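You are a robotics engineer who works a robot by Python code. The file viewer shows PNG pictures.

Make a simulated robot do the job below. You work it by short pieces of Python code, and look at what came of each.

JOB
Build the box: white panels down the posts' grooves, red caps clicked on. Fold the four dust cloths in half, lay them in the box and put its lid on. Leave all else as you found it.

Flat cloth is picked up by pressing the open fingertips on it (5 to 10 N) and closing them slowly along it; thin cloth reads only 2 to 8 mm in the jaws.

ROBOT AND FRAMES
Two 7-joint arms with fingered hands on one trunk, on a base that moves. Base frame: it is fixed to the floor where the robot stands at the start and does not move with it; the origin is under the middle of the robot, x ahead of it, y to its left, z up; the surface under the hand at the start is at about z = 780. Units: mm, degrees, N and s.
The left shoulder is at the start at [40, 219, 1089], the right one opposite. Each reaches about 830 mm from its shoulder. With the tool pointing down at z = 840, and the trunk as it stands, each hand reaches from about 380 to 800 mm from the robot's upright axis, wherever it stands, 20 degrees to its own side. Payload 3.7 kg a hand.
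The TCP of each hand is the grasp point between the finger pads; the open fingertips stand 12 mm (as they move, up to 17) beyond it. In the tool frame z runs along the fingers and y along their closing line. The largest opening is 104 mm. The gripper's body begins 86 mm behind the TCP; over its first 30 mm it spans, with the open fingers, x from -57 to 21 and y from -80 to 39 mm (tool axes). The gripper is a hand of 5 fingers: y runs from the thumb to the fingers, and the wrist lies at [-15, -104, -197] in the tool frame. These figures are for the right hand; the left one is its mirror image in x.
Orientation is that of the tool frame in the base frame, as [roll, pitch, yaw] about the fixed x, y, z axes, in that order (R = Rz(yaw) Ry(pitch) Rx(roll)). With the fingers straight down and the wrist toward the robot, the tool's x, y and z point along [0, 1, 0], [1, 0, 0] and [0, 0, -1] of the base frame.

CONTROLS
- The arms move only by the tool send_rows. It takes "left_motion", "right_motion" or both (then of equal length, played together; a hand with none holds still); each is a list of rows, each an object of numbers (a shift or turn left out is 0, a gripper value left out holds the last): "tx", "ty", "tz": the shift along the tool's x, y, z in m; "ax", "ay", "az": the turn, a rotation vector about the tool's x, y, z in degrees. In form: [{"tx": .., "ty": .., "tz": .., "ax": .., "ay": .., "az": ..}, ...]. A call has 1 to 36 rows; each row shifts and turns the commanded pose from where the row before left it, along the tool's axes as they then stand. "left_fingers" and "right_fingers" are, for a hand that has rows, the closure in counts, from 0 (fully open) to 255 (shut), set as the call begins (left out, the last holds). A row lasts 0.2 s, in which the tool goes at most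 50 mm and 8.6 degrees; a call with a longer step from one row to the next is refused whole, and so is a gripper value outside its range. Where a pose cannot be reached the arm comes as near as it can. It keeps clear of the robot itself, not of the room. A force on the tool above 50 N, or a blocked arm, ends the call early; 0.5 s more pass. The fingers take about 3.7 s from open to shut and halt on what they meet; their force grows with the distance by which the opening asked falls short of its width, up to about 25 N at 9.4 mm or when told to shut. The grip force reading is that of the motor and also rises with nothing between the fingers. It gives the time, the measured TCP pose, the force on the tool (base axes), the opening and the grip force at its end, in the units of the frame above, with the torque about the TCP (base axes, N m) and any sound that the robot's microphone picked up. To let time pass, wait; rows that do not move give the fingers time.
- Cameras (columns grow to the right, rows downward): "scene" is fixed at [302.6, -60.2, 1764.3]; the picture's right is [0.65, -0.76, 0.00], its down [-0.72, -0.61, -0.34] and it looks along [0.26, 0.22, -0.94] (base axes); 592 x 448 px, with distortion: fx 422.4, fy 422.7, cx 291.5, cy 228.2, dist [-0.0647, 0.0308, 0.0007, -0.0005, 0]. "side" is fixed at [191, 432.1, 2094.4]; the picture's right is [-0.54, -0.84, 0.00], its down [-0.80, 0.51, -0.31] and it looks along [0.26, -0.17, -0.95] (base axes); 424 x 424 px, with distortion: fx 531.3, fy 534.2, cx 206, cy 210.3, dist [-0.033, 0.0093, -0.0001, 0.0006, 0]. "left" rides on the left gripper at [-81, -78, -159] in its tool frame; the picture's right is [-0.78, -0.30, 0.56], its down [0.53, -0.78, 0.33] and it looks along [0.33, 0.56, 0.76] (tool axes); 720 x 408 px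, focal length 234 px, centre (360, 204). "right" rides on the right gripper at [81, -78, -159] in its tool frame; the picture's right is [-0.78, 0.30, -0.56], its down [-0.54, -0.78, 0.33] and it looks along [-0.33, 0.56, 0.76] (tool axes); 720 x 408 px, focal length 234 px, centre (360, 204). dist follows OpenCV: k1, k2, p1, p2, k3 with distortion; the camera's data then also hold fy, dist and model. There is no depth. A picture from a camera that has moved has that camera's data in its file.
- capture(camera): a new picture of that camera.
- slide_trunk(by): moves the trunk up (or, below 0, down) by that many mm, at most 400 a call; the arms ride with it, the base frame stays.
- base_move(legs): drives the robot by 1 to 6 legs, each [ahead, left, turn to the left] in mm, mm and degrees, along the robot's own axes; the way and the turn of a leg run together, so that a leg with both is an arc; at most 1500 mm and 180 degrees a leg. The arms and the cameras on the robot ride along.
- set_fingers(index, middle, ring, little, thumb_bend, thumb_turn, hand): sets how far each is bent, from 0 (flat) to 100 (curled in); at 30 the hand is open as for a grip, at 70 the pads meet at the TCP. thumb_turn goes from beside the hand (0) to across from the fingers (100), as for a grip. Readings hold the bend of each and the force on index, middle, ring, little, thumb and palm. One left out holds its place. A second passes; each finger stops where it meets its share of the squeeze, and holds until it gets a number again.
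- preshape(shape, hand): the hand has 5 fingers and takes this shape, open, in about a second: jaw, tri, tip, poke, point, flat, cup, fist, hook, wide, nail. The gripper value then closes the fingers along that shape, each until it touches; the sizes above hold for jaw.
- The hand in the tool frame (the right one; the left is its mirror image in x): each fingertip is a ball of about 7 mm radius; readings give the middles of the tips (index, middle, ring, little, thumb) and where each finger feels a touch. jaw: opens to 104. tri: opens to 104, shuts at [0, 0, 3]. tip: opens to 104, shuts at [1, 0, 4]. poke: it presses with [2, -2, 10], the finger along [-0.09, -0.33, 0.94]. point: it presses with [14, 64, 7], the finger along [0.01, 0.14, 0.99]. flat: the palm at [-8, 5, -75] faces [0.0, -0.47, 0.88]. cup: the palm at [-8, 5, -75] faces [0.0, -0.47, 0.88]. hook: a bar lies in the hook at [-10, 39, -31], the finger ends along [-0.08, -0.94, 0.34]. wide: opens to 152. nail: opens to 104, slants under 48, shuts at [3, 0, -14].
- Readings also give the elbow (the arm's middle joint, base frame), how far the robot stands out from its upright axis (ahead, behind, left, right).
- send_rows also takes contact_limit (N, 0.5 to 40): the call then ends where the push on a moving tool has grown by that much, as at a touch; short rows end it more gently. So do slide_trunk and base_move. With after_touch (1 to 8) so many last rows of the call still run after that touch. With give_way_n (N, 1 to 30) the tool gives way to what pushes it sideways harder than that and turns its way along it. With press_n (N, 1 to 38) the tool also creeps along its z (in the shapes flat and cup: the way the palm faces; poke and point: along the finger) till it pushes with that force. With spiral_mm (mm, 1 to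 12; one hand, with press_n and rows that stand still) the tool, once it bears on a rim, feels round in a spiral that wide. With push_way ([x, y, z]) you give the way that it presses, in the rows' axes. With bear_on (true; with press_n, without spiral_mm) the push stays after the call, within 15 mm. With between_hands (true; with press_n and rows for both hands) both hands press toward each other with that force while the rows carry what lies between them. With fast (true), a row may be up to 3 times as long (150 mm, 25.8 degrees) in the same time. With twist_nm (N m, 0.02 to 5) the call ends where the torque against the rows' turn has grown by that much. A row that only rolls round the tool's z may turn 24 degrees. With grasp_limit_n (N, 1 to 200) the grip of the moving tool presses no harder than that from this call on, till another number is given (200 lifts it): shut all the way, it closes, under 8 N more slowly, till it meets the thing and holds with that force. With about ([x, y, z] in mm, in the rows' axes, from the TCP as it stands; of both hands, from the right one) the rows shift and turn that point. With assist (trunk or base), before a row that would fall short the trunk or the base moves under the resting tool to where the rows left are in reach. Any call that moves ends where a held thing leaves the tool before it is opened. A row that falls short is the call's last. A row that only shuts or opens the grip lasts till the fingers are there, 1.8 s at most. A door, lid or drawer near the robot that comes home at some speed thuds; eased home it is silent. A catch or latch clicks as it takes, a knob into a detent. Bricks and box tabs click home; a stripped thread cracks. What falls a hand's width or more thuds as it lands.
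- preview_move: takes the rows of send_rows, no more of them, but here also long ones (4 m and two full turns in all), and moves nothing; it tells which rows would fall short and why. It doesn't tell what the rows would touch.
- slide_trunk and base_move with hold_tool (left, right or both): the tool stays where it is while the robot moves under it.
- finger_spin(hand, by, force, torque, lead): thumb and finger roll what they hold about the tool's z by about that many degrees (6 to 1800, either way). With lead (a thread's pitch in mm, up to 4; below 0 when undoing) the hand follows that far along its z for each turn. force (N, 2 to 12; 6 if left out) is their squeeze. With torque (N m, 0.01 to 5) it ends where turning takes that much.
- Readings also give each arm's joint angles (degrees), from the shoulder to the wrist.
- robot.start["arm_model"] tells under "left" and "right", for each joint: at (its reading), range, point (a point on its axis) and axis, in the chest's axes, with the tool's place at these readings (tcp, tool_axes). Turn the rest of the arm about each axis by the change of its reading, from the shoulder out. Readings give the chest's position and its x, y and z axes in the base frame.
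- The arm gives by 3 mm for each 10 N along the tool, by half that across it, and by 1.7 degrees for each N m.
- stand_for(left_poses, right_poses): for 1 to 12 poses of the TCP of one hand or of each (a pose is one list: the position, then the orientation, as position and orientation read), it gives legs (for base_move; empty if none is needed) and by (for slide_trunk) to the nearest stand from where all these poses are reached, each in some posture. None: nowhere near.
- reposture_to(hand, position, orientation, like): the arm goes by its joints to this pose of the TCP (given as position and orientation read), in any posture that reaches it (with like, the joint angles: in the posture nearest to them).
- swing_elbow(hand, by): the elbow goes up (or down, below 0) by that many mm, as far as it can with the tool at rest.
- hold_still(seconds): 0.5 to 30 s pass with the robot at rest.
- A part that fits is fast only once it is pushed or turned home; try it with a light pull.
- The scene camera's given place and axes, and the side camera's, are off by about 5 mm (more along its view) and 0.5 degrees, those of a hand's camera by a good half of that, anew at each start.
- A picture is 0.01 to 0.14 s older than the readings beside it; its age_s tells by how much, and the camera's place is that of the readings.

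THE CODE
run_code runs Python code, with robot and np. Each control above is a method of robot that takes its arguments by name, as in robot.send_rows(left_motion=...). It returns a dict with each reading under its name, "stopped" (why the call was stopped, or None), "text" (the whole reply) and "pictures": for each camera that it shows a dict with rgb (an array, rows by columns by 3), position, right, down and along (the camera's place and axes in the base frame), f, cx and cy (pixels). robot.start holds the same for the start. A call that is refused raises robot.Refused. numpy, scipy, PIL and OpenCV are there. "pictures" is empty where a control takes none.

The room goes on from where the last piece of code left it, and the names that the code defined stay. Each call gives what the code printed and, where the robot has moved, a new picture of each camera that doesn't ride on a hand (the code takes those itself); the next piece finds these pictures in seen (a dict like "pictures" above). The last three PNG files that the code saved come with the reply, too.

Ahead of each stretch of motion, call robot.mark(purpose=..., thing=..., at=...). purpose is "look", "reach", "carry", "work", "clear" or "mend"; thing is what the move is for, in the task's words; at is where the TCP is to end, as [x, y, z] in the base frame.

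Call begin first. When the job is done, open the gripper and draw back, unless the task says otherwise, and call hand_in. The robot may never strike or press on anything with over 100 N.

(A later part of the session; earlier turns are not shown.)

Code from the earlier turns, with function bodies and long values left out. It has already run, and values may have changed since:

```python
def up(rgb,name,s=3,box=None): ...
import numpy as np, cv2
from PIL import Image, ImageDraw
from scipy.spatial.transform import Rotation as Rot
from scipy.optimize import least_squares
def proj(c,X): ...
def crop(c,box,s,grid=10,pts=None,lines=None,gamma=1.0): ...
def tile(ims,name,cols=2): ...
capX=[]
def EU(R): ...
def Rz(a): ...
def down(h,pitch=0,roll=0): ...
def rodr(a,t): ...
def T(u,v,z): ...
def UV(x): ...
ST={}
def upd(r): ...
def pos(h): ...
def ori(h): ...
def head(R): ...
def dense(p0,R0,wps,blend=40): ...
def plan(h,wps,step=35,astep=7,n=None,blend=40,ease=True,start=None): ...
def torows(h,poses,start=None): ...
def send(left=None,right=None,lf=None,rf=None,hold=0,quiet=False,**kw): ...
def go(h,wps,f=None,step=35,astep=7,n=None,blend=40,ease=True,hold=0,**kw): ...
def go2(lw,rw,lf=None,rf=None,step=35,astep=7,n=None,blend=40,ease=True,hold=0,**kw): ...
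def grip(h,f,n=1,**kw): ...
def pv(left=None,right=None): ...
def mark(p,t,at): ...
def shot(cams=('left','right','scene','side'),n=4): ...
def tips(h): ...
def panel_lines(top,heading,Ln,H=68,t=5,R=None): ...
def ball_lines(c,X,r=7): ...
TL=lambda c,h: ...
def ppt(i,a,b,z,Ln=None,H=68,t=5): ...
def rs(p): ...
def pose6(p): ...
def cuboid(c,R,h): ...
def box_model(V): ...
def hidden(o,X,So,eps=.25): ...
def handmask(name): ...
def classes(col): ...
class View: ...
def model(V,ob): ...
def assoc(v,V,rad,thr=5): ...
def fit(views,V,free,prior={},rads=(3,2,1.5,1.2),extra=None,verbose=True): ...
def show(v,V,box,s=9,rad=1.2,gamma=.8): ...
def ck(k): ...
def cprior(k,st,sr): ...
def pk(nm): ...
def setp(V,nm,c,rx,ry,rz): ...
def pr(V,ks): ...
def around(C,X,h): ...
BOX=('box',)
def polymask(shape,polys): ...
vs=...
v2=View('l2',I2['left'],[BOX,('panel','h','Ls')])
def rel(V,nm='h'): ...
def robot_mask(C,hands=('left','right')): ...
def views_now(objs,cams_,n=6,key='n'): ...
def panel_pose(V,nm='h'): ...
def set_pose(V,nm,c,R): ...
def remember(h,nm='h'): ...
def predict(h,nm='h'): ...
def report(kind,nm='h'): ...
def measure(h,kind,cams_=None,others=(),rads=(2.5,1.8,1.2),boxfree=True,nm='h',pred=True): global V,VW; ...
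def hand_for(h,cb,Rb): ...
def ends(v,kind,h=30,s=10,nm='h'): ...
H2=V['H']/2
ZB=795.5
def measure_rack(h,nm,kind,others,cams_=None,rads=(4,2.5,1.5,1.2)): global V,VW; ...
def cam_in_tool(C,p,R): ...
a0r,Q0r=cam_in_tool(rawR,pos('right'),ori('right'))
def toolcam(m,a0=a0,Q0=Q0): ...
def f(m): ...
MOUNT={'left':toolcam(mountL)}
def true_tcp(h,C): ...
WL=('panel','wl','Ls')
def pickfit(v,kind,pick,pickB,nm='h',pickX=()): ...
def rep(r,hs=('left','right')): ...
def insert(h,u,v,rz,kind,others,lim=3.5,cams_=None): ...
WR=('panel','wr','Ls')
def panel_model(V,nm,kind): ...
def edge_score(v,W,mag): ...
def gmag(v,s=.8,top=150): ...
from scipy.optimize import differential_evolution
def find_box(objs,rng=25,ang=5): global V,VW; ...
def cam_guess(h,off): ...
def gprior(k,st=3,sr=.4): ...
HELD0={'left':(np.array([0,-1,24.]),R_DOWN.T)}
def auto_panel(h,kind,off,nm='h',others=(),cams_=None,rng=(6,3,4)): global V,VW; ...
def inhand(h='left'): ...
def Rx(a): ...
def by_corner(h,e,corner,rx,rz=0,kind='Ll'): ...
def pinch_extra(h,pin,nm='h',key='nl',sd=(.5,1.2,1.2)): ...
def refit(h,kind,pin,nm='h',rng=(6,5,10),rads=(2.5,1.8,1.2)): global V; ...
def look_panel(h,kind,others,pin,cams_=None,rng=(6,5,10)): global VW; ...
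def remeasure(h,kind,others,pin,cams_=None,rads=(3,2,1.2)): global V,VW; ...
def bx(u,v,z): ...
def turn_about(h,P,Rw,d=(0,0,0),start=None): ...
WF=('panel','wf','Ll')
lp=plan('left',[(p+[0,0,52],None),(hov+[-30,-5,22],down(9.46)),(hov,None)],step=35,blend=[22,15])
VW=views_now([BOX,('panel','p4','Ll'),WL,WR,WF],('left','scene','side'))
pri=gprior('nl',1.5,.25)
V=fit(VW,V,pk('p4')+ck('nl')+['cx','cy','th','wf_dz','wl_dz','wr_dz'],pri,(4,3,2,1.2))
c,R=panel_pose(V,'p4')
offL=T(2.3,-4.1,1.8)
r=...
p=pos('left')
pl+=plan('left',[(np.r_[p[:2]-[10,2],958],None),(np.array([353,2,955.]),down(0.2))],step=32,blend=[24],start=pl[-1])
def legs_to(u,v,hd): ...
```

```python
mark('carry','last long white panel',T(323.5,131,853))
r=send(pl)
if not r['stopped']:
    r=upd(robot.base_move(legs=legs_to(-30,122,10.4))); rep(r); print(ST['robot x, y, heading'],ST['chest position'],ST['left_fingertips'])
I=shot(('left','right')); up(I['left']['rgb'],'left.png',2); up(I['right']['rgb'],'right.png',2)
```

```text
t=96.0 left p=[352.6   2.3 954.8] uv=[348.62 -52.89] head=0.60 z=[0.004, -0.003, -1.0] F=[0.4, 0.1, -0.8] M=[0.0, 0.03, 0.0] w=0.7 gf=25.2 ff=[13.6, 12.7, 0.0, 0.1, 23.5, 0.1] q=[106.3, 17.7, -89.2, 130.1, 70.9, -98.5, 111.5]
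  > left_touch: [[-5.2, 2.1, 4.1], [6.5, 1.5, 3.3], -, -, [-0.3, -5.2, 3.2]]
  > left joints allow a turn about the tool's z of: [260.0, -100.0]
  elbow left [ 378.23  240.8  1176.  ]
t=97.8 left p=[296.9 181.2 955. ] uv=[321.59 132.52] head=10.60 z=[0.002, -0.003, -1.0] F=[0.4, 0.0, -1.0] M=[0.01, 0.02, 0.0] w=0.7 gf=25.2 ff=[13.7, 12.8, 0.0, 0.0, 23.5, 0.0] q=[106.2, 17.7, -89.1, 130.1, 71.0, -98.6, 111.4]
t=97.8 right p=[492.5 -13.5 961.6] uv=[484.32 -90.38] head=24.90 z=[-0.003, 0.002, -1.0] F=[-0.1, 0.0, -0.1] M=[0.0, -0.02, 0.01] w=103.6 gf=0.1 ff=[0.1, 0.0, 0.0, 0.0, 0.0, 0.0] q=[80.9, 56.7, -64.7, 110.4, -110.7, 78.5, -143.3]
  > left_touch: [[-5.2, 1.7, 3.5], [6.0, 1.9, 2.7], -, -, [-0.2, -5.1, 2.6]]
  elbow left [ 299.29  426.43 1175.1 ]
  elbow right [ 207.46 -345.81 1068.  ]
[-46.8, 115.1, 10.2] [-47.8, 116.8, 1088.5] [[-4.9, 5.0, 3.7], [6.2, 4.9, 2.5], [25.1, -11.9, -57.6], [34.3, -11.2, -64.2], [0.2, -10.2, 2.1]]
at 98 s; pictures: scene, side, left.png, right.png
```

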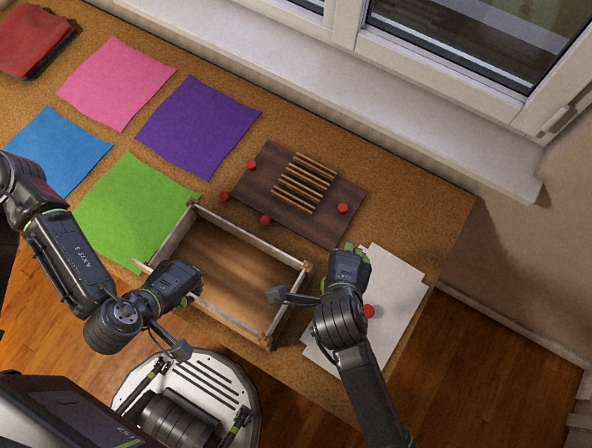

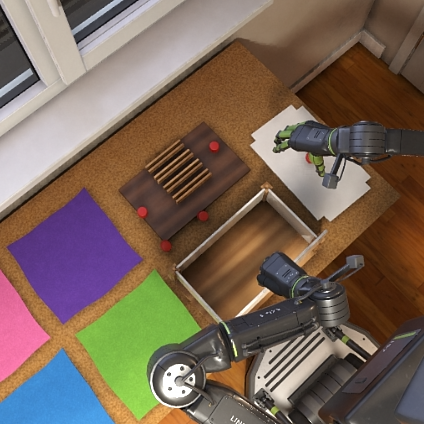

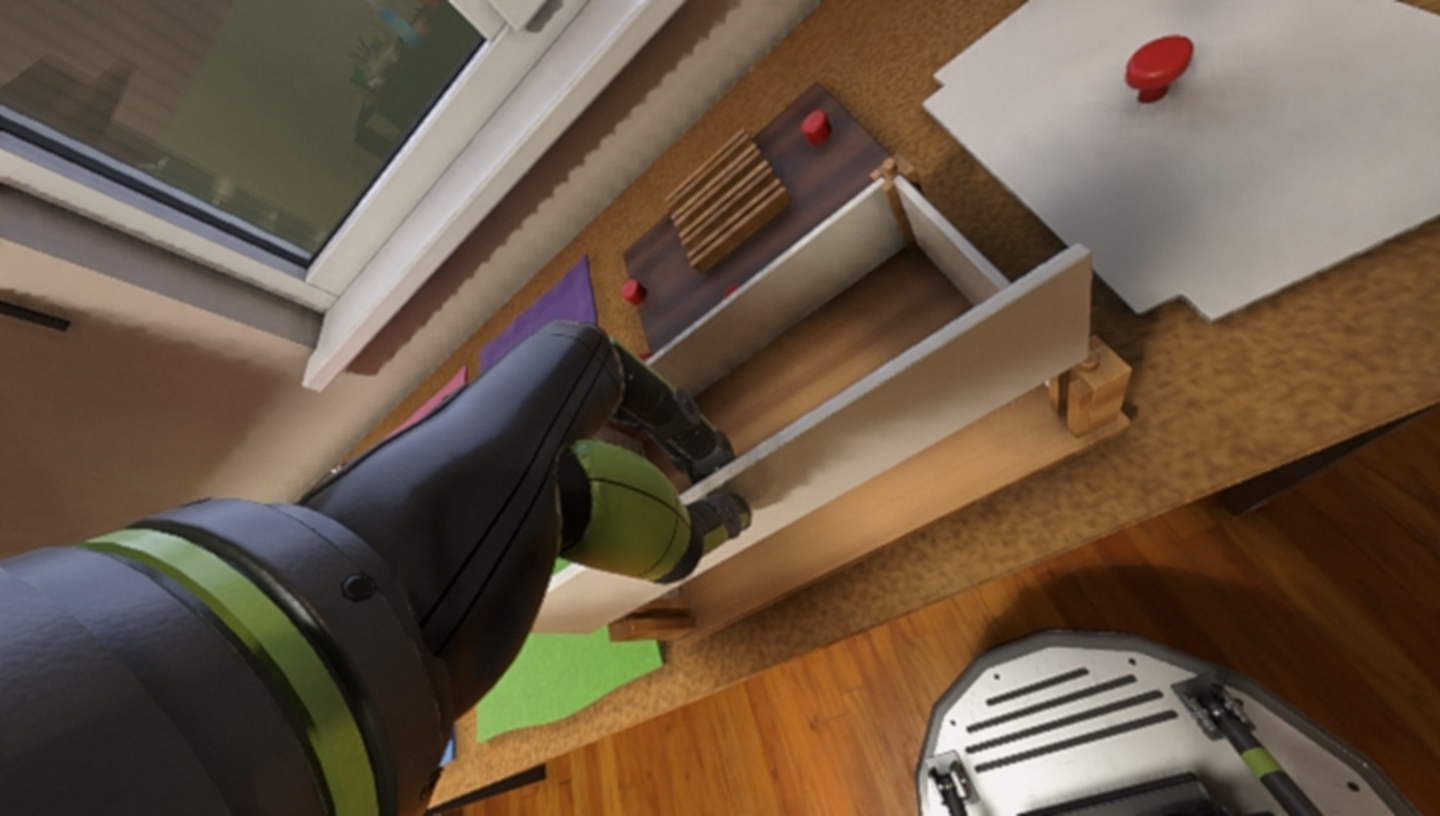

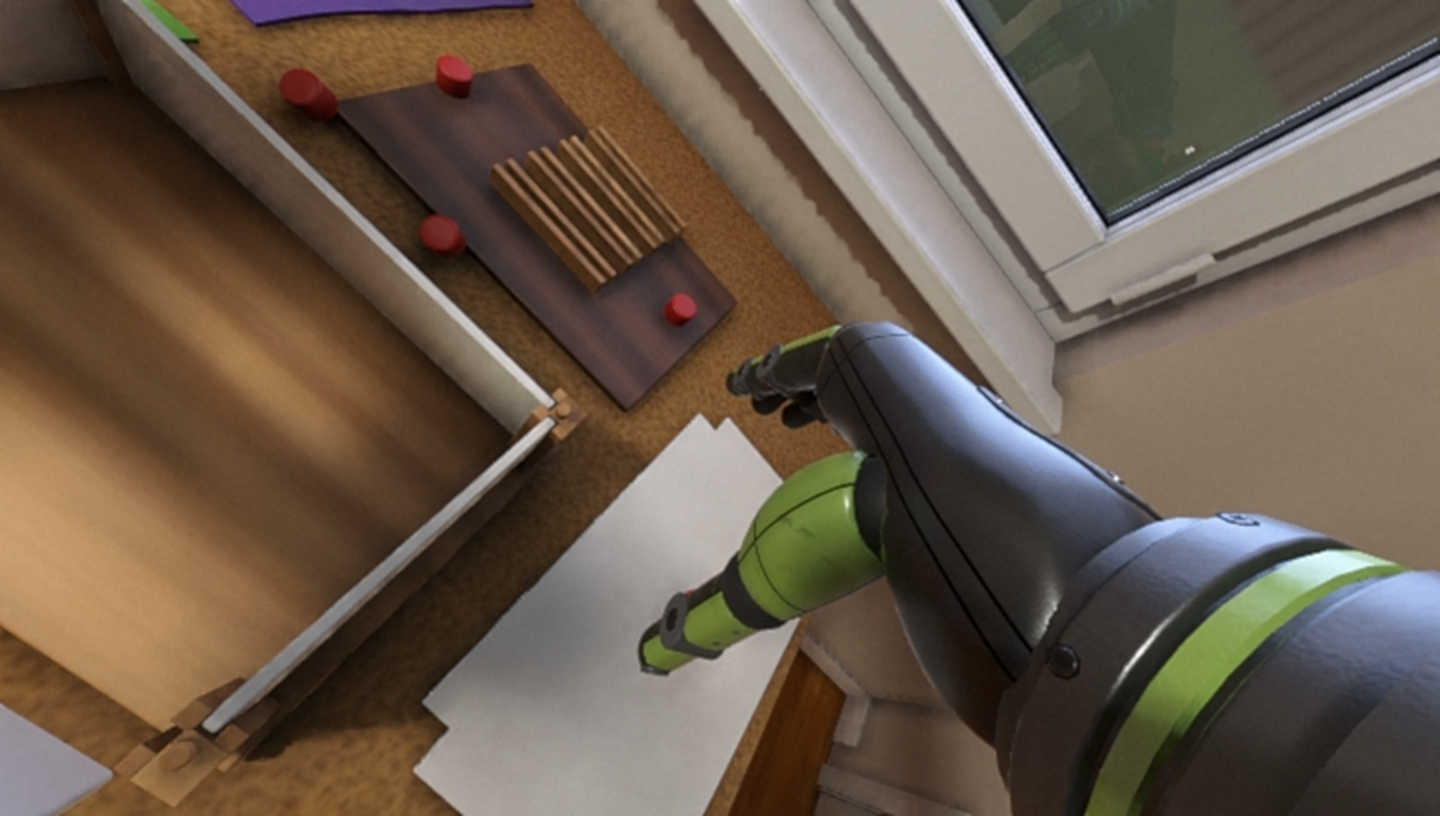

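```python
MOUNT['right']=toolcam(np.zeros(6),a0r*[1,1,0]+[0,0,-159],Q0r)
def locate_cam(v,objs,rng=7,rads=(2.5,1.8,1.2),ang=.4):
    global V
    key=v.camkey; vb=View(v.key,v.cam,objs,v.mask,key); mag=gmag(v,1.0,150); x0=np.array([V[k] for k in ck(key)])
    def put(x):
        W=dict(V);W.update(zip(ck(key),map(float,x0+x)));return W
    s=differential_evolution(lambda x:-edge_score(vb,put(x),mag),[(-rng,rng)]*3+[(-ang,ang)]*3,seed=0,maxiter=20,popsize=8,polish=False)
    pri=gprior(key,4,.5); V=put(s.x); V=fit([vb],V,ck(key),pri,rads)
    pt,Rt=true_tcp(v.key,v.C(V)); print(v.key,'true-told UV',UV(pt-pos(v.key)),np.degrees(Rot.from_matrix(Rt@ori(v.key).T).as_rotvec()))
WALLS=[WL,WR,WF]
cam_guess('left',T(0,-3,1)); cam_guess('right',T(0,0,0))
a,Q=HELD0['left']; set_pose(V,'h',pos('left')+ori('left')@a,ori('left')@Q)
VW=views_now([BOX,('panel','h','Ll')]+WALLS,('left','right','scene','side'))
for v in VW[:2]: locate_cam(v,[BOX]+WALLS+[('panel','h','Ll','occ')])
pin=np.array([-.5,0,20.]); refit('left','Ll',pin)
tile(ends(VW[0],'Ll',30,12)+ends(VW[1],'Ll',50,7.2)[1:]+[show(v,V,around(v.C(V),panel_pose(V)[0],85),4.2) for v in VW[2:]],'a.png',3)
```

```text
n [370] rms 0.6
left true-told UV [0.1  0.06 0.09] [-0.16  0.55 -0.16]
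n [457] rms 0.62
right true-told UV [ 1.05  3.52 -1.62] [-0.23  0.33  0.16]
search [ 0.1   1.16  0.43  2.77  0.29 -0.22] -249.9630204085732
n [480, 485, 347, 349] rms 0.56
  end 1 bottom [-96.61 146.78 896.95] top [-93.31 146.76 965.71]
  end -1 bottom [ -94.96 -145.8   896.8 ] top [ -91.66 -145.82  965.56]
  centre [-94.14   0.48 931.25] rx,ry,rz [0.03 2.75 0.32]  a=152.22 b=89.60 zt=865.16 zb=794.32
pinch [-0.14  0.59 20.2 ]
in hand [-1.07 -2.61 23.75] [ 2.85  0.23 -0.16] [[-4.9, 5.0, 3.7], [6.2, 4.9, 2.5]] [0.2, -10.2, 2.1]
at 98 s; pictures: none, as the robot has not moved
```

View /workdir/runs/start0/a.png

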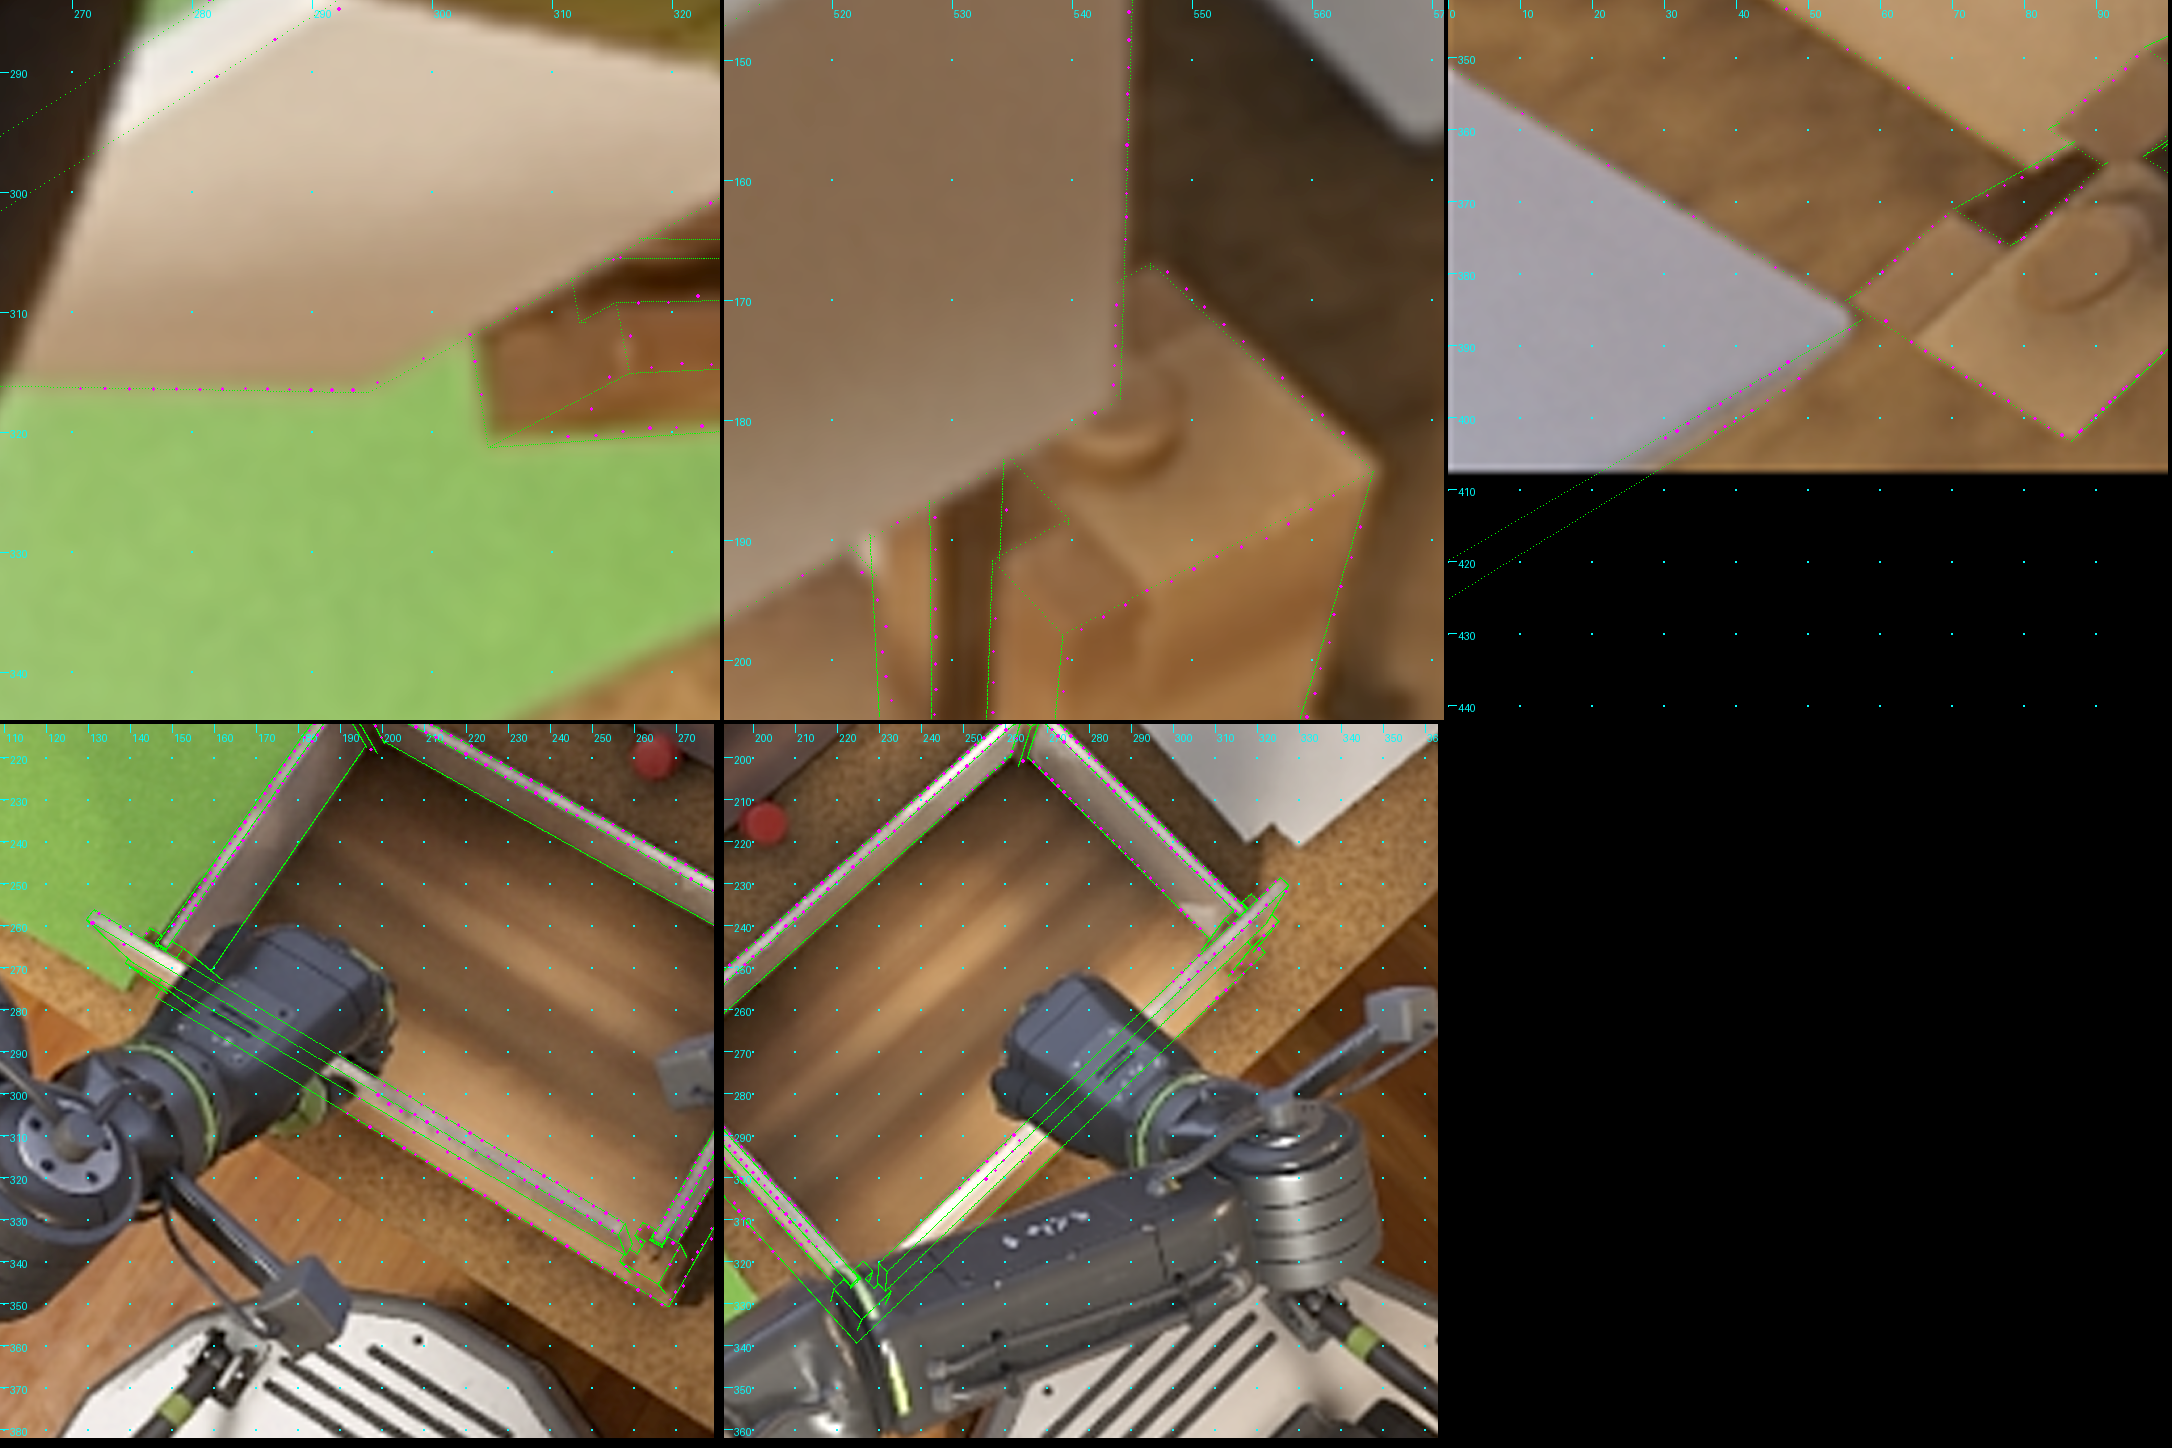

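```python
def remeasure(h,kind,others,pin,cams_=None,rads=(3,2,1.2),box=False):
    global V,VW
    predict(h); VW=views_now([BOX,('panel','h',kind)]+list(others),cams_ or (h,'scene','side')); key=VW[0].camkey
    free=pk('h')+(['cx','cy','th'] if box else []);pri={}
    for v in VW:
        if v.key in('left','right'): free+=ck(v.camkey);pri.update(gprior(v.camkey,1.5,.25))
    V=fit(VW,V,free,pri,rads,extra=pinch_extra(h,pin,'h',key,(1,2,2))); remember(h); report(kind); print('pinch',pinch_extra(h,0,'h',key,1)(V)); inhand(h)
    if box: pr(V,['cx','cy','th'])
    tile(ends(VW[0],kind,25,12)+(ends(VW[1],kind,30,10)[1:] if VW[1].key=='right' else []),'a.png',3)
ALL=('left','right','scene','side')
a=by_corner('left',-1,[-V['b'],-146.2,869],0.3,0)
r=go('left',[a],step=6,astep=1,hold=1)
pin=np.array([-.1,.6,20.2]); remeasure('left','Ll',WALLS,pin,ALL,box=True)
```

```text
t=99.5 left p=[300.6 181.1 927.9] uv=[325.23 131.85] head=10.29 z=[0.047, 0.014, -0.999] F=[0.2, 0.1, -0.8] M=[-0.01, 0.02, 0.0] w=0.7 gf=24.5 ff=[13.6, 12.6, 0.1, 0.0, 23.4, 0.0] q=[103.7, 16.3, -93.7, 131.8, 63.9, -98.7, 114.3]
  > left_touch: [[-4.9, 1.8, 3.5], [6.2, 2.0, 3.2], -, -, [0.2, -4.9, 3.1]]
  > left joints allow a turn about the tool's z of: [270.0, -90.0]
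  elbow left [ 305.35  419.29 1161.  ]
n [498, 460, 334, 344] rms 0.52
  end 1 bottom [-89.41 146.51 871.34] top [-89.49 145.74 940.17]
  end -1 bottom [ -89.85 -146.06  868.08] top [ -89.93 -146.82  936.92]
  centre [-89.67  -0.16 904.13] rx,ry,rz [ 0.64 -0.06 -0.09]  a=152.22 b=89.60 zt=865.16 zb=794.32
pinch [-0.03  0.59 19.93]
in hand [-1.61 -2.78 23.66] [ 2.74  0.34 -0.04] [[-4.9, 5.0, 3.7], [6.2, 4.9, 2.5]] [0.2, -10.2, 2.1]
cx=387.43±0.08  cy=195.74±0.08  th=10.43±0.04
at 100 s; pictures: scene, side, a.png
```

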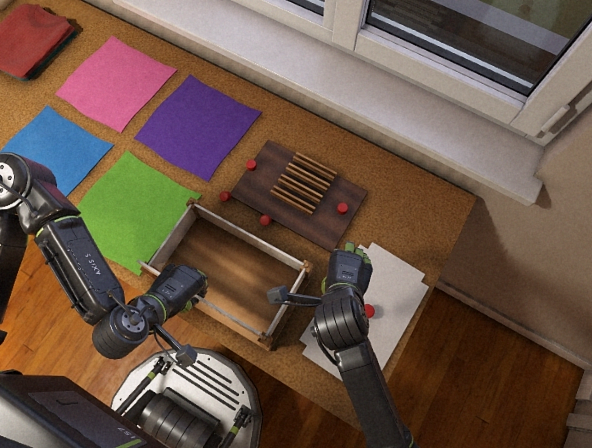

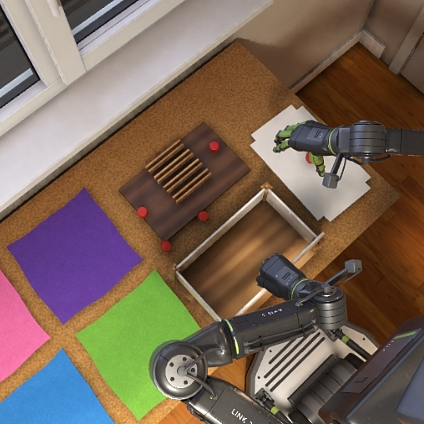

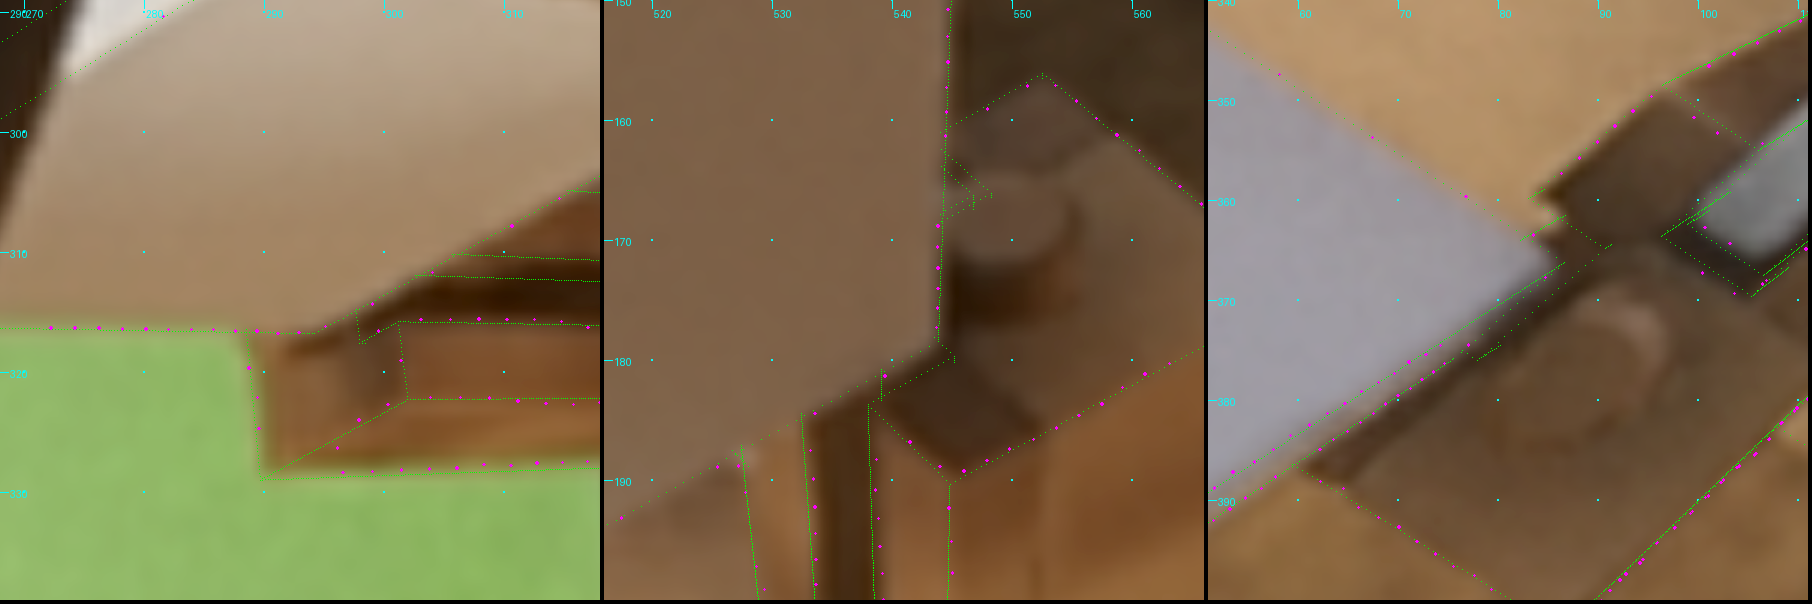

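```python
mark('work','last long white panel down the near grooves',pos('left')-[0,0,74])
p=pos('left');R=ori('left')
r=send([(p+bx(0,-.4,-z),R) for z in(1.5,3.5,5.5,7.5,10,13)],contact_limit=2.5)
remeasure('left','Ll',WALLS,pin,ALL)
c,Rr=rel(V); low=[(c+Rr@[0,e*V['Ll']/2,-H2])[2] for e in(1,-1)]
if not r['stopped'] and max(low)<862:
    b=hand_for('left',[-V['b'],-.2,ZB-3+H2],Rx(0.1))
    r=go('left',[b],step=5,ease=False,contact_limit=4)
    remeasure('left','Ll',WALLS,pin,ALL)
```

```text
t=101.0 left p=[301.2 180.4 915.4] uv=[325.71 131.06] head=10.29 z=[0.047, 0.014, -0.999] F=[0.0, -0.3, -1.0] M=[0.04, -0.03, 0.03] w=0.7 gf=25.2 ff=[13.8, 12.7, 0.1, 0.0, 23.5, 0.0] q=[102.2, 15.9, -95.4, 131.9, 61.6, -98.4, 115.3]
  > left_touch: [[-5.0, 1.0, 4.2], [6.1, 2.4, 2.8], -, -, [0.0, -5.5, 3.2]]
  > left joints allow a turn about the tool's z of: [270.0, -90.0]
  elbow left [ 308.02  416.95 1152.9 ]
n [499, 451, 334, 335] rms 0.52
  end 1 bottom [-89.25 145.69 858.27] top [-89.12 145.19 927.11]
  end -1 bottom [ -89.65 -146.89  856.16] top [ -89.52 -147.38  925.  ]
  centre [-89.38  -0.85 891.64] rx,ry,rz [ 0.41  0.11 -0.08]  a=152.22 b=89.60 zt=865.16 zb=794.32
pinch [-0.05  0.58 19.9 ]
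in hand [-1.5  -2.96 23.64] [ 2.91  0.11 -0.05] [[-4.9, 5.0, 3.7], [6.2, 4.9, 2.5]] [0.2, -10.2, 2.1]
STOPPED: stopped in row 6 (left hand): the force on the tool changed by as much as was asked; the commanded pose now lies on the row's line, as far along as the tool got
t=102.8 left p=[300.5 180.8 892.6] uv=[325.08 131.57] head=10.31 z=[0.052, 0.008, -0.999] F=[-0.1, -0.3, -1.1] M=[0.04, -0.06, 0.04] w=0.7 gf=25.0 ff=[13.8, 13.0, 0.1, 0.0, 23.9, 0.0] q=[99.4, 15.6, -98.4, 132.5, 57.0, -98.0, 117.0]
  > left_touch: [[-6.1, 1.5, 4.2], [5.5, 2.5, 2.7], -, -, [0.3, -5.1, 2.7]]
  > left joints allow a turn about the tool's z of: [270.0, -60.0]
  > stopped in row 6 (left hand): the force on the tool changed by as much as was asked; the commanded pose now lies on the row's line, as far along as the tool got
  elbow left [ 310.92  415.48 1137.1 ]
n [496, 453, 335, 354] rms 0.53
  end 1 bottom [-89.9  146.07 835.67] top [-89.49 145.5  904.5 ]
  end -1 bottom [ -90.45 -146.51  833.26] top [ -90.04 -147.07  902.09]
  centre [-89.97  -0.5  868.88] rx,ry,rz [ 0.47  0.34 -0.1 ]  a=152.22 b=89.60 zt=865.16 zb=794.32
pinch [-0.18  0.77 19.99]
in hand [-1.51 -3.01 23.59] [ 3.34  0.57 -0.01] [[-4.9, 5.0, 3.7], [6.2, 4.9, 2.5]] [0.2, -10.2, 2.1]
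at 103 s; pictures: scene, side, a.png
```

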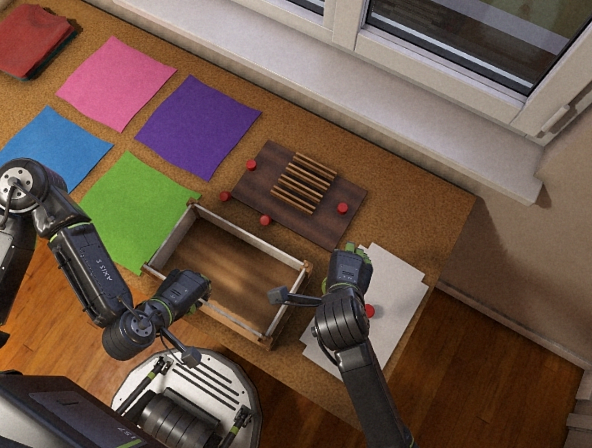

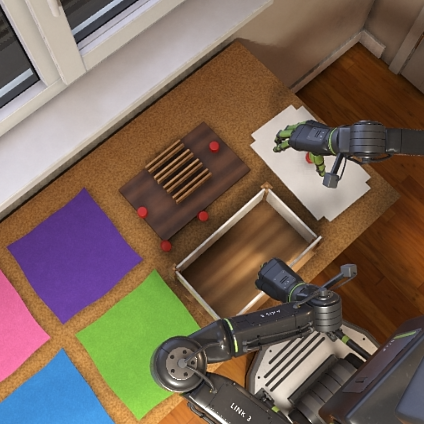

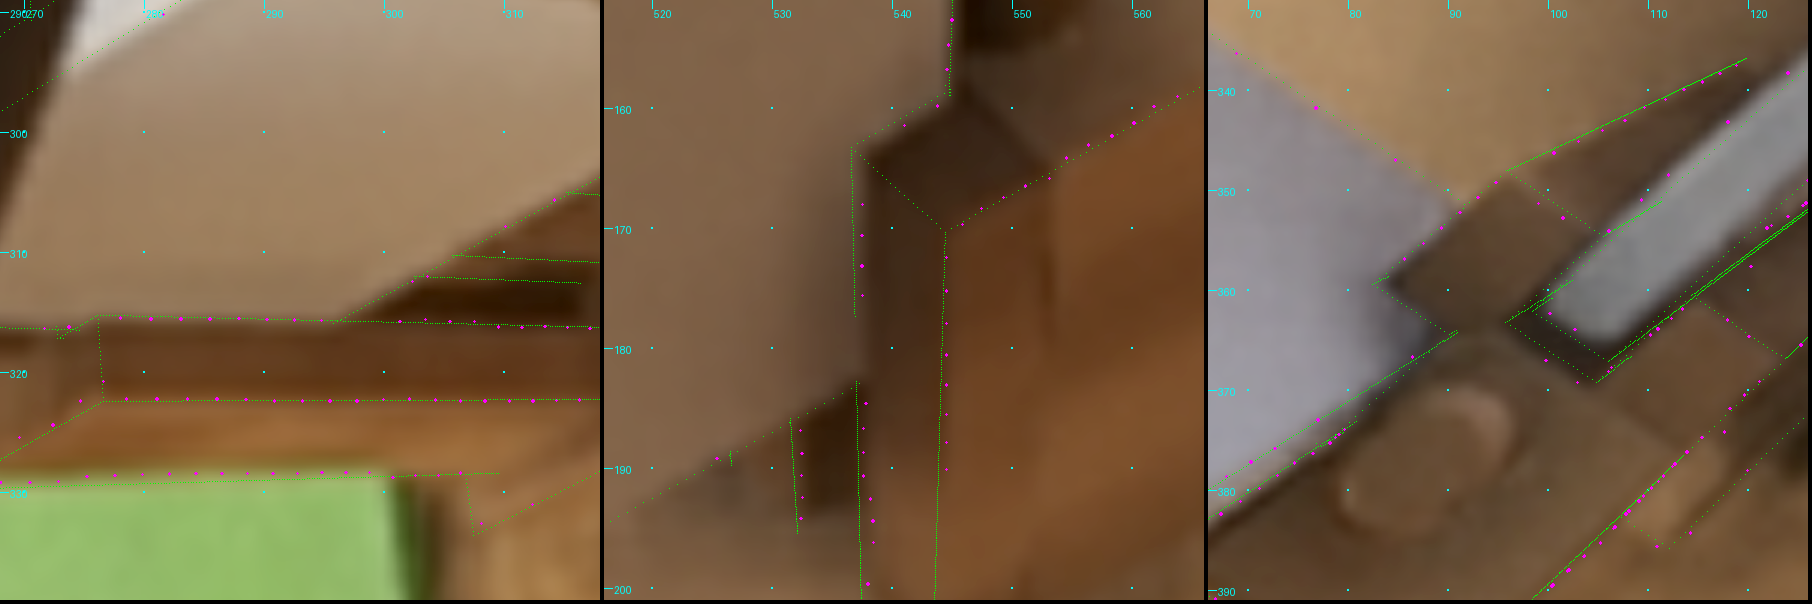

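```python
b=hand_for('left',[-V['b'],-.4,ZB-3+H2],Rx(0.2))
r=go('left',[b],step=4,ease=False,contact_limit=6)
remeasure('left','Ll',WALLS,pin,ALL)
```

```text
t=105.3 left p=[301.  180.5 853. ] uv=[325.53 131.19] head=10.43 z=[0.056, 0.002, -0.998] F=[-0.6, 0.5, 3.6] M=[0.04, 0.0, 0.05] w=0.7 gf=26.0 ff=[14.0, 13.2, 0.1, 0.0, 25.0, 0.1] q=[94.6, 14.8, -103.9, 131.8, 49.2, -96.9, 119.2]
  > left_touch: [[-4.5, 2.7, 4.1], [5.9, 1.9, 2.3], -, -, [-0.2, -4.8, 3.5]]
  > left joints allow a turn about the tool's z of: [80.0, -60.0]
  elbow left [ 315.29  411.75 1109.  ]
n [549, 481, 352, 360] rms 0.54
  end 1 bottom [-90.26 146.32 796.73] top [-89.64 145.96 865.56]
  end -1 bottom [ -90.22 -146.26  795.19] top [ -89.6  -146.62  864.02]
  centre [-89.93  -0.15 830.37] rx,ry,rz [0.3  0.52 0.01]  a=152.22 b=89.60 zt=865.16 zb=794.32
pinch [ 0.04  0.53 19.34]
in hand [-0.61 -3.43 22.48] [ 3.72  0.8  -0.02] [[-4.9, 5.0, 3.7], [6.2, 4.9, 2.5]] [0.2, -10.2, 2.1]
at 105 s; pictures: scene, side, a.png
```

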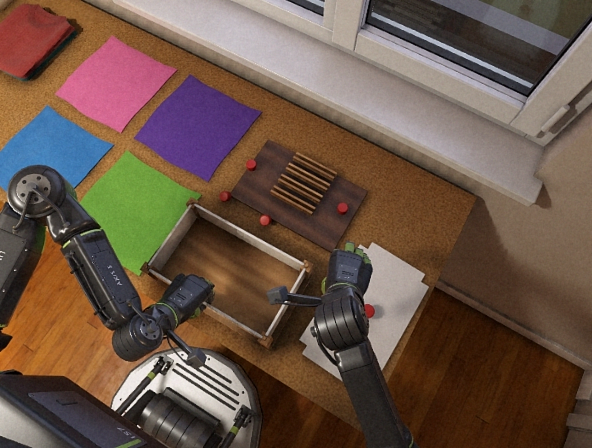

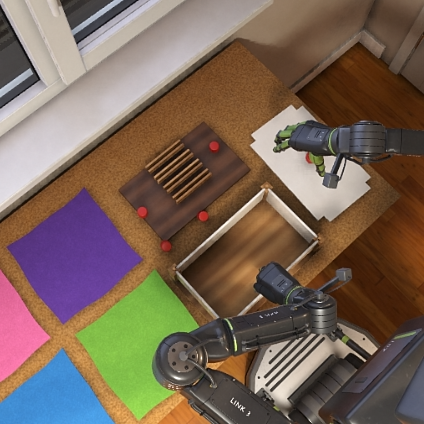

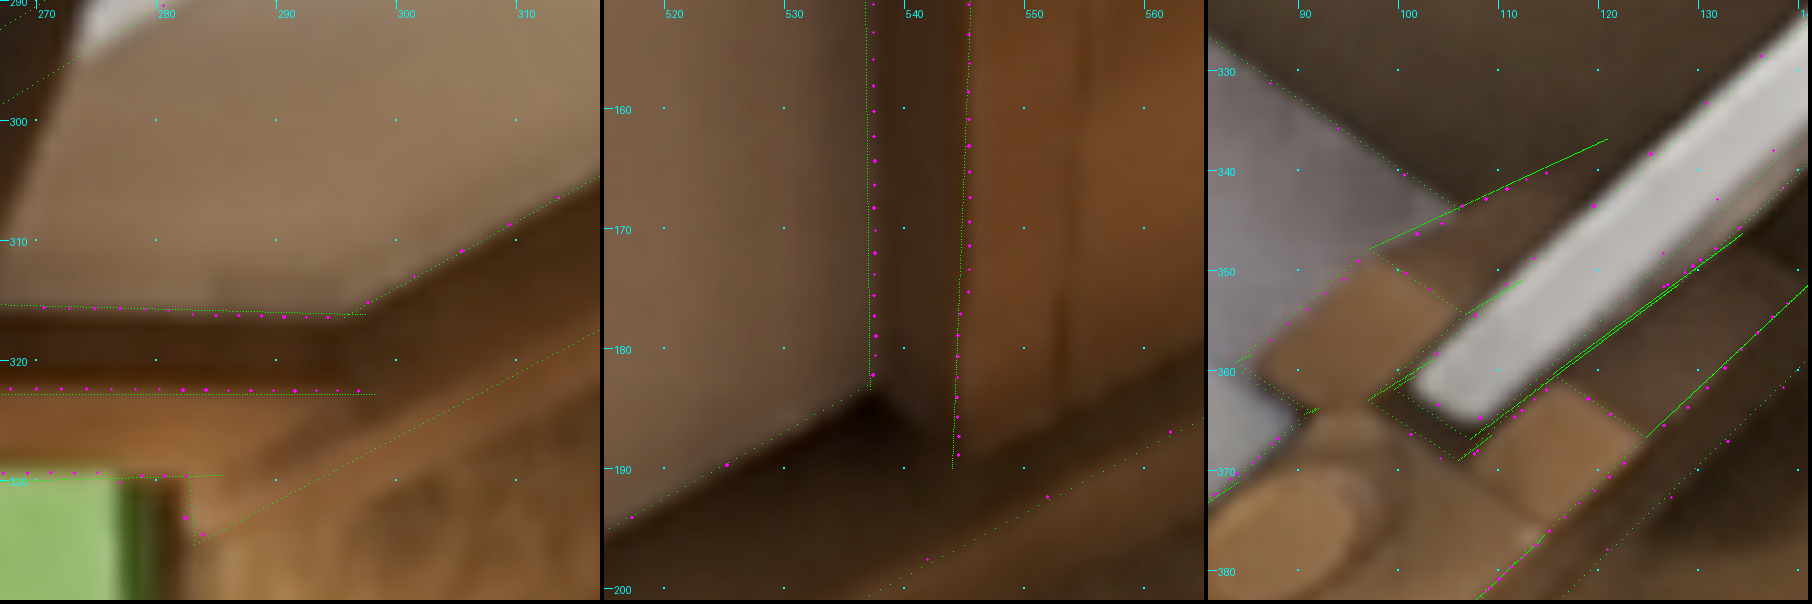

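```python
lib6=r'''
def cap_frame(W,nm):
    ax=np.array([W[nm+'ax'],W[nm+'ay'],1.]);ax/=np.linalg.norm(ax);e1=np.cross([0,1,0],ax);e1/=np.linalg.norm(e1)
    return np.array([W[nm+'x'],W[nm+'y'],W[nm+'z']]),np.stack([e1,np.cross(ax,e1),ax],1)
def cap_pts(W,nm,loc,rk='cr',hk='ch'):
    c,R=cap_frame(W,nm); b=W.get('cb',1.2) if rk=='cr' else .4
    # loc: angle, height in -1..1, bevel angle
    rr=W[rk]-b+b*np.cos(loc[:,2]); zz=loc[:,1]*(W[hk]/2-b)+b*np.sin(loc[:,2])
    return c+np.stack([rr*np.cos(loc[:,0]),rr*np.sin(loc[:,0]),zz],1)@R.T
def cap_outline(C,W,nm,rk='cr',hk='ch',n=56):
    c,R=cap_frame(W,nm); d=R.T@(C['position']-c); ph=np.arctan2(d[1],d[0]); dh=np.hypot(d[0],d[1]); r=W[rk]; loc=[]
    for t in np.linspace(0,2*np.pi,n,endpoint=False):
        a=dh*np.cos(t-ph)-r
        for sg in(1,-1):
            be=np.arctan2(-a,d[2]-sg*W[hk]/2) if True else 0
            if d[2]<0: be=np.arctan2(a,-(d[2]-sg*W[hk]/2))
            if be*sg>0: loc.append((t,sg,be))
    if dh>r:
        da=np.arccos(r/dh)
        for t in(ph+da,ph-da):
            for z in np.linspace(-.8,.8,7): loc.append((t,z,0.))
    loc=np.array(loc); p=proj(C,cap_pts(W,nm,loc,rk,hk)); cen=p.mean(0); o=np.argsort(np.arctan2(*(p-cen).T[::-1])); loc=loc[o];p=p[o]
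    t=np.roll(p,-2,0)-np.roll(p,2,0);t/=np.linalg.norm(t,axis=1)[:,None]+1e-9; nr=np.c_[t[:,1],-t[:,0]]; nr*=np.sign(((p-cen)*nr).sum(1))[:,None]
    return loc,p,nr
def cap_assoc(v,W,nm,rad,So=(),rk='cr',hk='ch',red=True):
    C=v.C(W);loc,p,nr=cap_outline(C,W,nm,rk,hk);Hh,Ww=v.img.shape[:2]
    ok=(p[:,0]>4)&(p[:,0]<Ww-5)&(p[:,1]>4)&(p[:,1]<Hh-5)&~hidden(C['position'],cap_pts(W,nm,loc,rk,hk),So)
    ok[ok]=v.mask[p[ok,1].round().astype(int),p[ok,0].round().astype(int)]==0
    loc,p,nr=loc[ok],p[ok],nr[ok]
    if len(p)==0: return loc,p,nr,np.zeros(0)
    ss=np.arange(-rad-1.5,rad+1.51,.25);pts=p[:,None]+ss[None,:,None]*nr[:,None]
    pr_=cv2.remap(v.img,pts[...,0].astype(np.float32),pts[...,1].astype(np.float32),cv2.INTER_CUBIC)
    def redn(c): return (c[...,0]-c[...,1]-1.0*np.maximum(c[...,1]-c[...,2],0))/(c[...,0]+30)
    g=np.linalg.norm(pr_[:,5:]-pr_[:,:-5],axis=2);sc=(ss[5:]+ss[:-5])/2
    if red: rd=redn(pr_); g=g*np.clip((rd[:,:-5]-rd[:,5:])*12,0,1)
    k=(g*np.exp(-.5*(sc/(rad*.9))**2))[:,1:-1].argmax(1)+1;ar=np.arange(len(p));g0=g[ar,k];den=g[ar,k-1]-2*g0+g[ar,k+1]
    off=sc[k]+.25*np.clip(.5*(g[ar,k-1]-g[ar,k+1])/np.where(den<-1e-6,den,-1e9),-1,1);good=(g0>8)&(abs(off)<rad)
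    per=np.linalg.norm(np.diff(p,axis=0),axis=1); sp=min(1,np.sqrt(np.median(per)/1.5)) if len(per) else 1
    return loc[good],(p+off[:,None]*nr)[good],nr[good],np.minimum(g0/35,1)[good]*sp
def fit_caps(pairs,W,free,prior={},rads=(3,2,1.3),So=(),extra=None,rk='cr',hk='ch',red=True):
    W=dict(W)
    for rad in rads:
        As=[cap_assoc(v,W,nm,rad,So,rk,hk,red) for v,nm in pairs]
        def f(x):
            U=dict(W);U.update(zip(free,x));r=[]
            for (v,nm),(loc,q,nr,wt) in zip(pairs,As):
                if len(q): e=((proj(v.C(U),cap_pts(U,nm,loc,rk,hk))-q)*nr).sum(1)/.35; r.append(np.sign(e)*np.sqrt(2*np.log1p(e*e/2))*wt)
            r.append(np.array([(U[k]-m)/s for k,(m,s) in prior.items()]))
            if extra: r.append(np.array(extra(U)))
            return np.concatenate(r)
        x0=np.array([W[k] for k in free],float);s=least_squares(lambda d:f(x0+d),np.zeros(len(x0)));W.update(zip(free,map(float,x0+s.x)))
    W['_sd']=dict(zip(free,np.sqrt(np.diag(np.linalg.pinv(s.jac.T@s.jac))))); print('n',[len(a[1]) for a in As],'rms',np.sqrt(np.mean(s.fun**2)).round(2))
    return W
def cap_show(v,W,nms,box=None,h=22,s=8,gamma=.75,objs=False):
    C=v.C(W); nms=[nms] if isinstance(nms,str) else nms; box=box or around(C,cap_frame(W,nms[0])[0],h)
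    im=show(v,W,box,s,gamma=gamma) if objs else crop(C,box,s,gamma=gamma);d=ImageDraw.Draw(im)
    for nm in nms:
        rk,hk=('pr','ph') if nm[0]=='g' else('cr','ch')
        loc,p,nr=cap_outline(C,W,nm,rk,hk);q=(np.r_[p,p[:1]]-box[:2])*s;d.line([tuple(x) for x in q],fill=(0,255,0) if nm[0]!='g' else (0,255,255))
        t=np.linspace(0,2*np.pi,60);q=(proj(C,cap_pts(W,nm,np.c_[t,np.ones(60),np.full(60,.8)],rk,hk))-box[:2])*s;d.point([tuple(x) for x in q],fill=(255,255,0))
        for x,y in (cap_assoc(v,W,nm,1.3,(),rk,hk,nm[0]!='g')[1]-box[:2])*s: d.ellipse([x-1.2,y-1.2,x+1.2,y+1.2],fill=(255,0,255))
    return im
def kk(nm): return [nm+k for k in('x','y','z','ax','ay')]
def capinfo(W,nm):
    c,R=cap_frame(W,nm); a=UV(R[:,2]); print(nm,'centre UV',UV(c),'tilt %.1f toward %.0f (UV)'%(np.degrees(np.arccos(a[2])),np.degrees(np.arctan2(a[1],a[0]))),'sd',np.array([W['_sd'].get(k,0) for k in kk(nm)]))
'''
open('lib6.py','w').write(lib6); exec(lib6)
V.update(cr=13.,ch=16.)
for i,(X,ax) in enumerate(zip(capX[:4],[(0,0),(-.35,.15),(-.4,-.05),(0,0)])):
    a=np.array([*ax,1.]);a/=np.linalg.norm(a); V.update(zip(kk(f'c{i+1}'),[*(X-8*a),*ax]))
vr=View('r5',VW[1].cam,[BOX],VW[1].mask,'r5'); V.update(zip(ck('r5'),[V[k] for k in ck('nr')]))
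pairs=[(vs[0],f'c{i}') for i in(1,2,3,4)]+[(vs[1],f'c{i}') for i in(1,3,4)]+[(VW[3],'c2')]+[(vs[2],f'c{i}') for i in(1,2,3)]+[(vs[3],'c3'),(vs[3],'c4')]+[(vs[4],f'c{i}') for i in(2,3,4)]+[(vr,f'c{i}') for i in(1,2,3,4)]+[(v2,'c1')]
free=sum([kk(f'c{i}') for i in(1,2,3,4)],[])+['cr','ch']
V=fit_caps(pairs,V,free,rads=(4,3,2,1.3)); pr(V,['cr','ch'])
for i in(1,2,3,4): capinfo(V,f'c{i}')
tile([cap_show(v,V,nm,h=(11 if v.cam['name'] in('scene','side') else 22),s=(12 if v.cam['name'] in('scene','side') else 6)) for v,nm in pairs],'a.png',7)
```

```text
n [70, 69, 70, 70, 70, 70, 59, 70, 70, 70, 70, 69, 70, 69, 68, 69, 70, 68, 69, 70, 70] rms 0.52
cr=12.36±0.04  ch=18.91±0.19
c1 centre UV [679.94 246.55 795.69] tilt 0.6 toward 138 (UV) sd [0.16 0.12 0.19 0.03 0.02]
c2 centre UV [574.85 256.95 790.25] tilt 30.6 toward 174 (UV) sd [0.08 0.14 0.19 0.02 0.02]
c3 centre UV [572.62 135.74 791.49] tilt 28.1 toward 162 (UV) sd [0.08 0.09 0.16 0.01 0.02]
c4 centre UV [696.38 -12.6  795.42] tilt 9.1 toward 8 (UV) sd [0.3  0.1  0.44 0.04 0.02]
at 105 s; pictures: a.png
```

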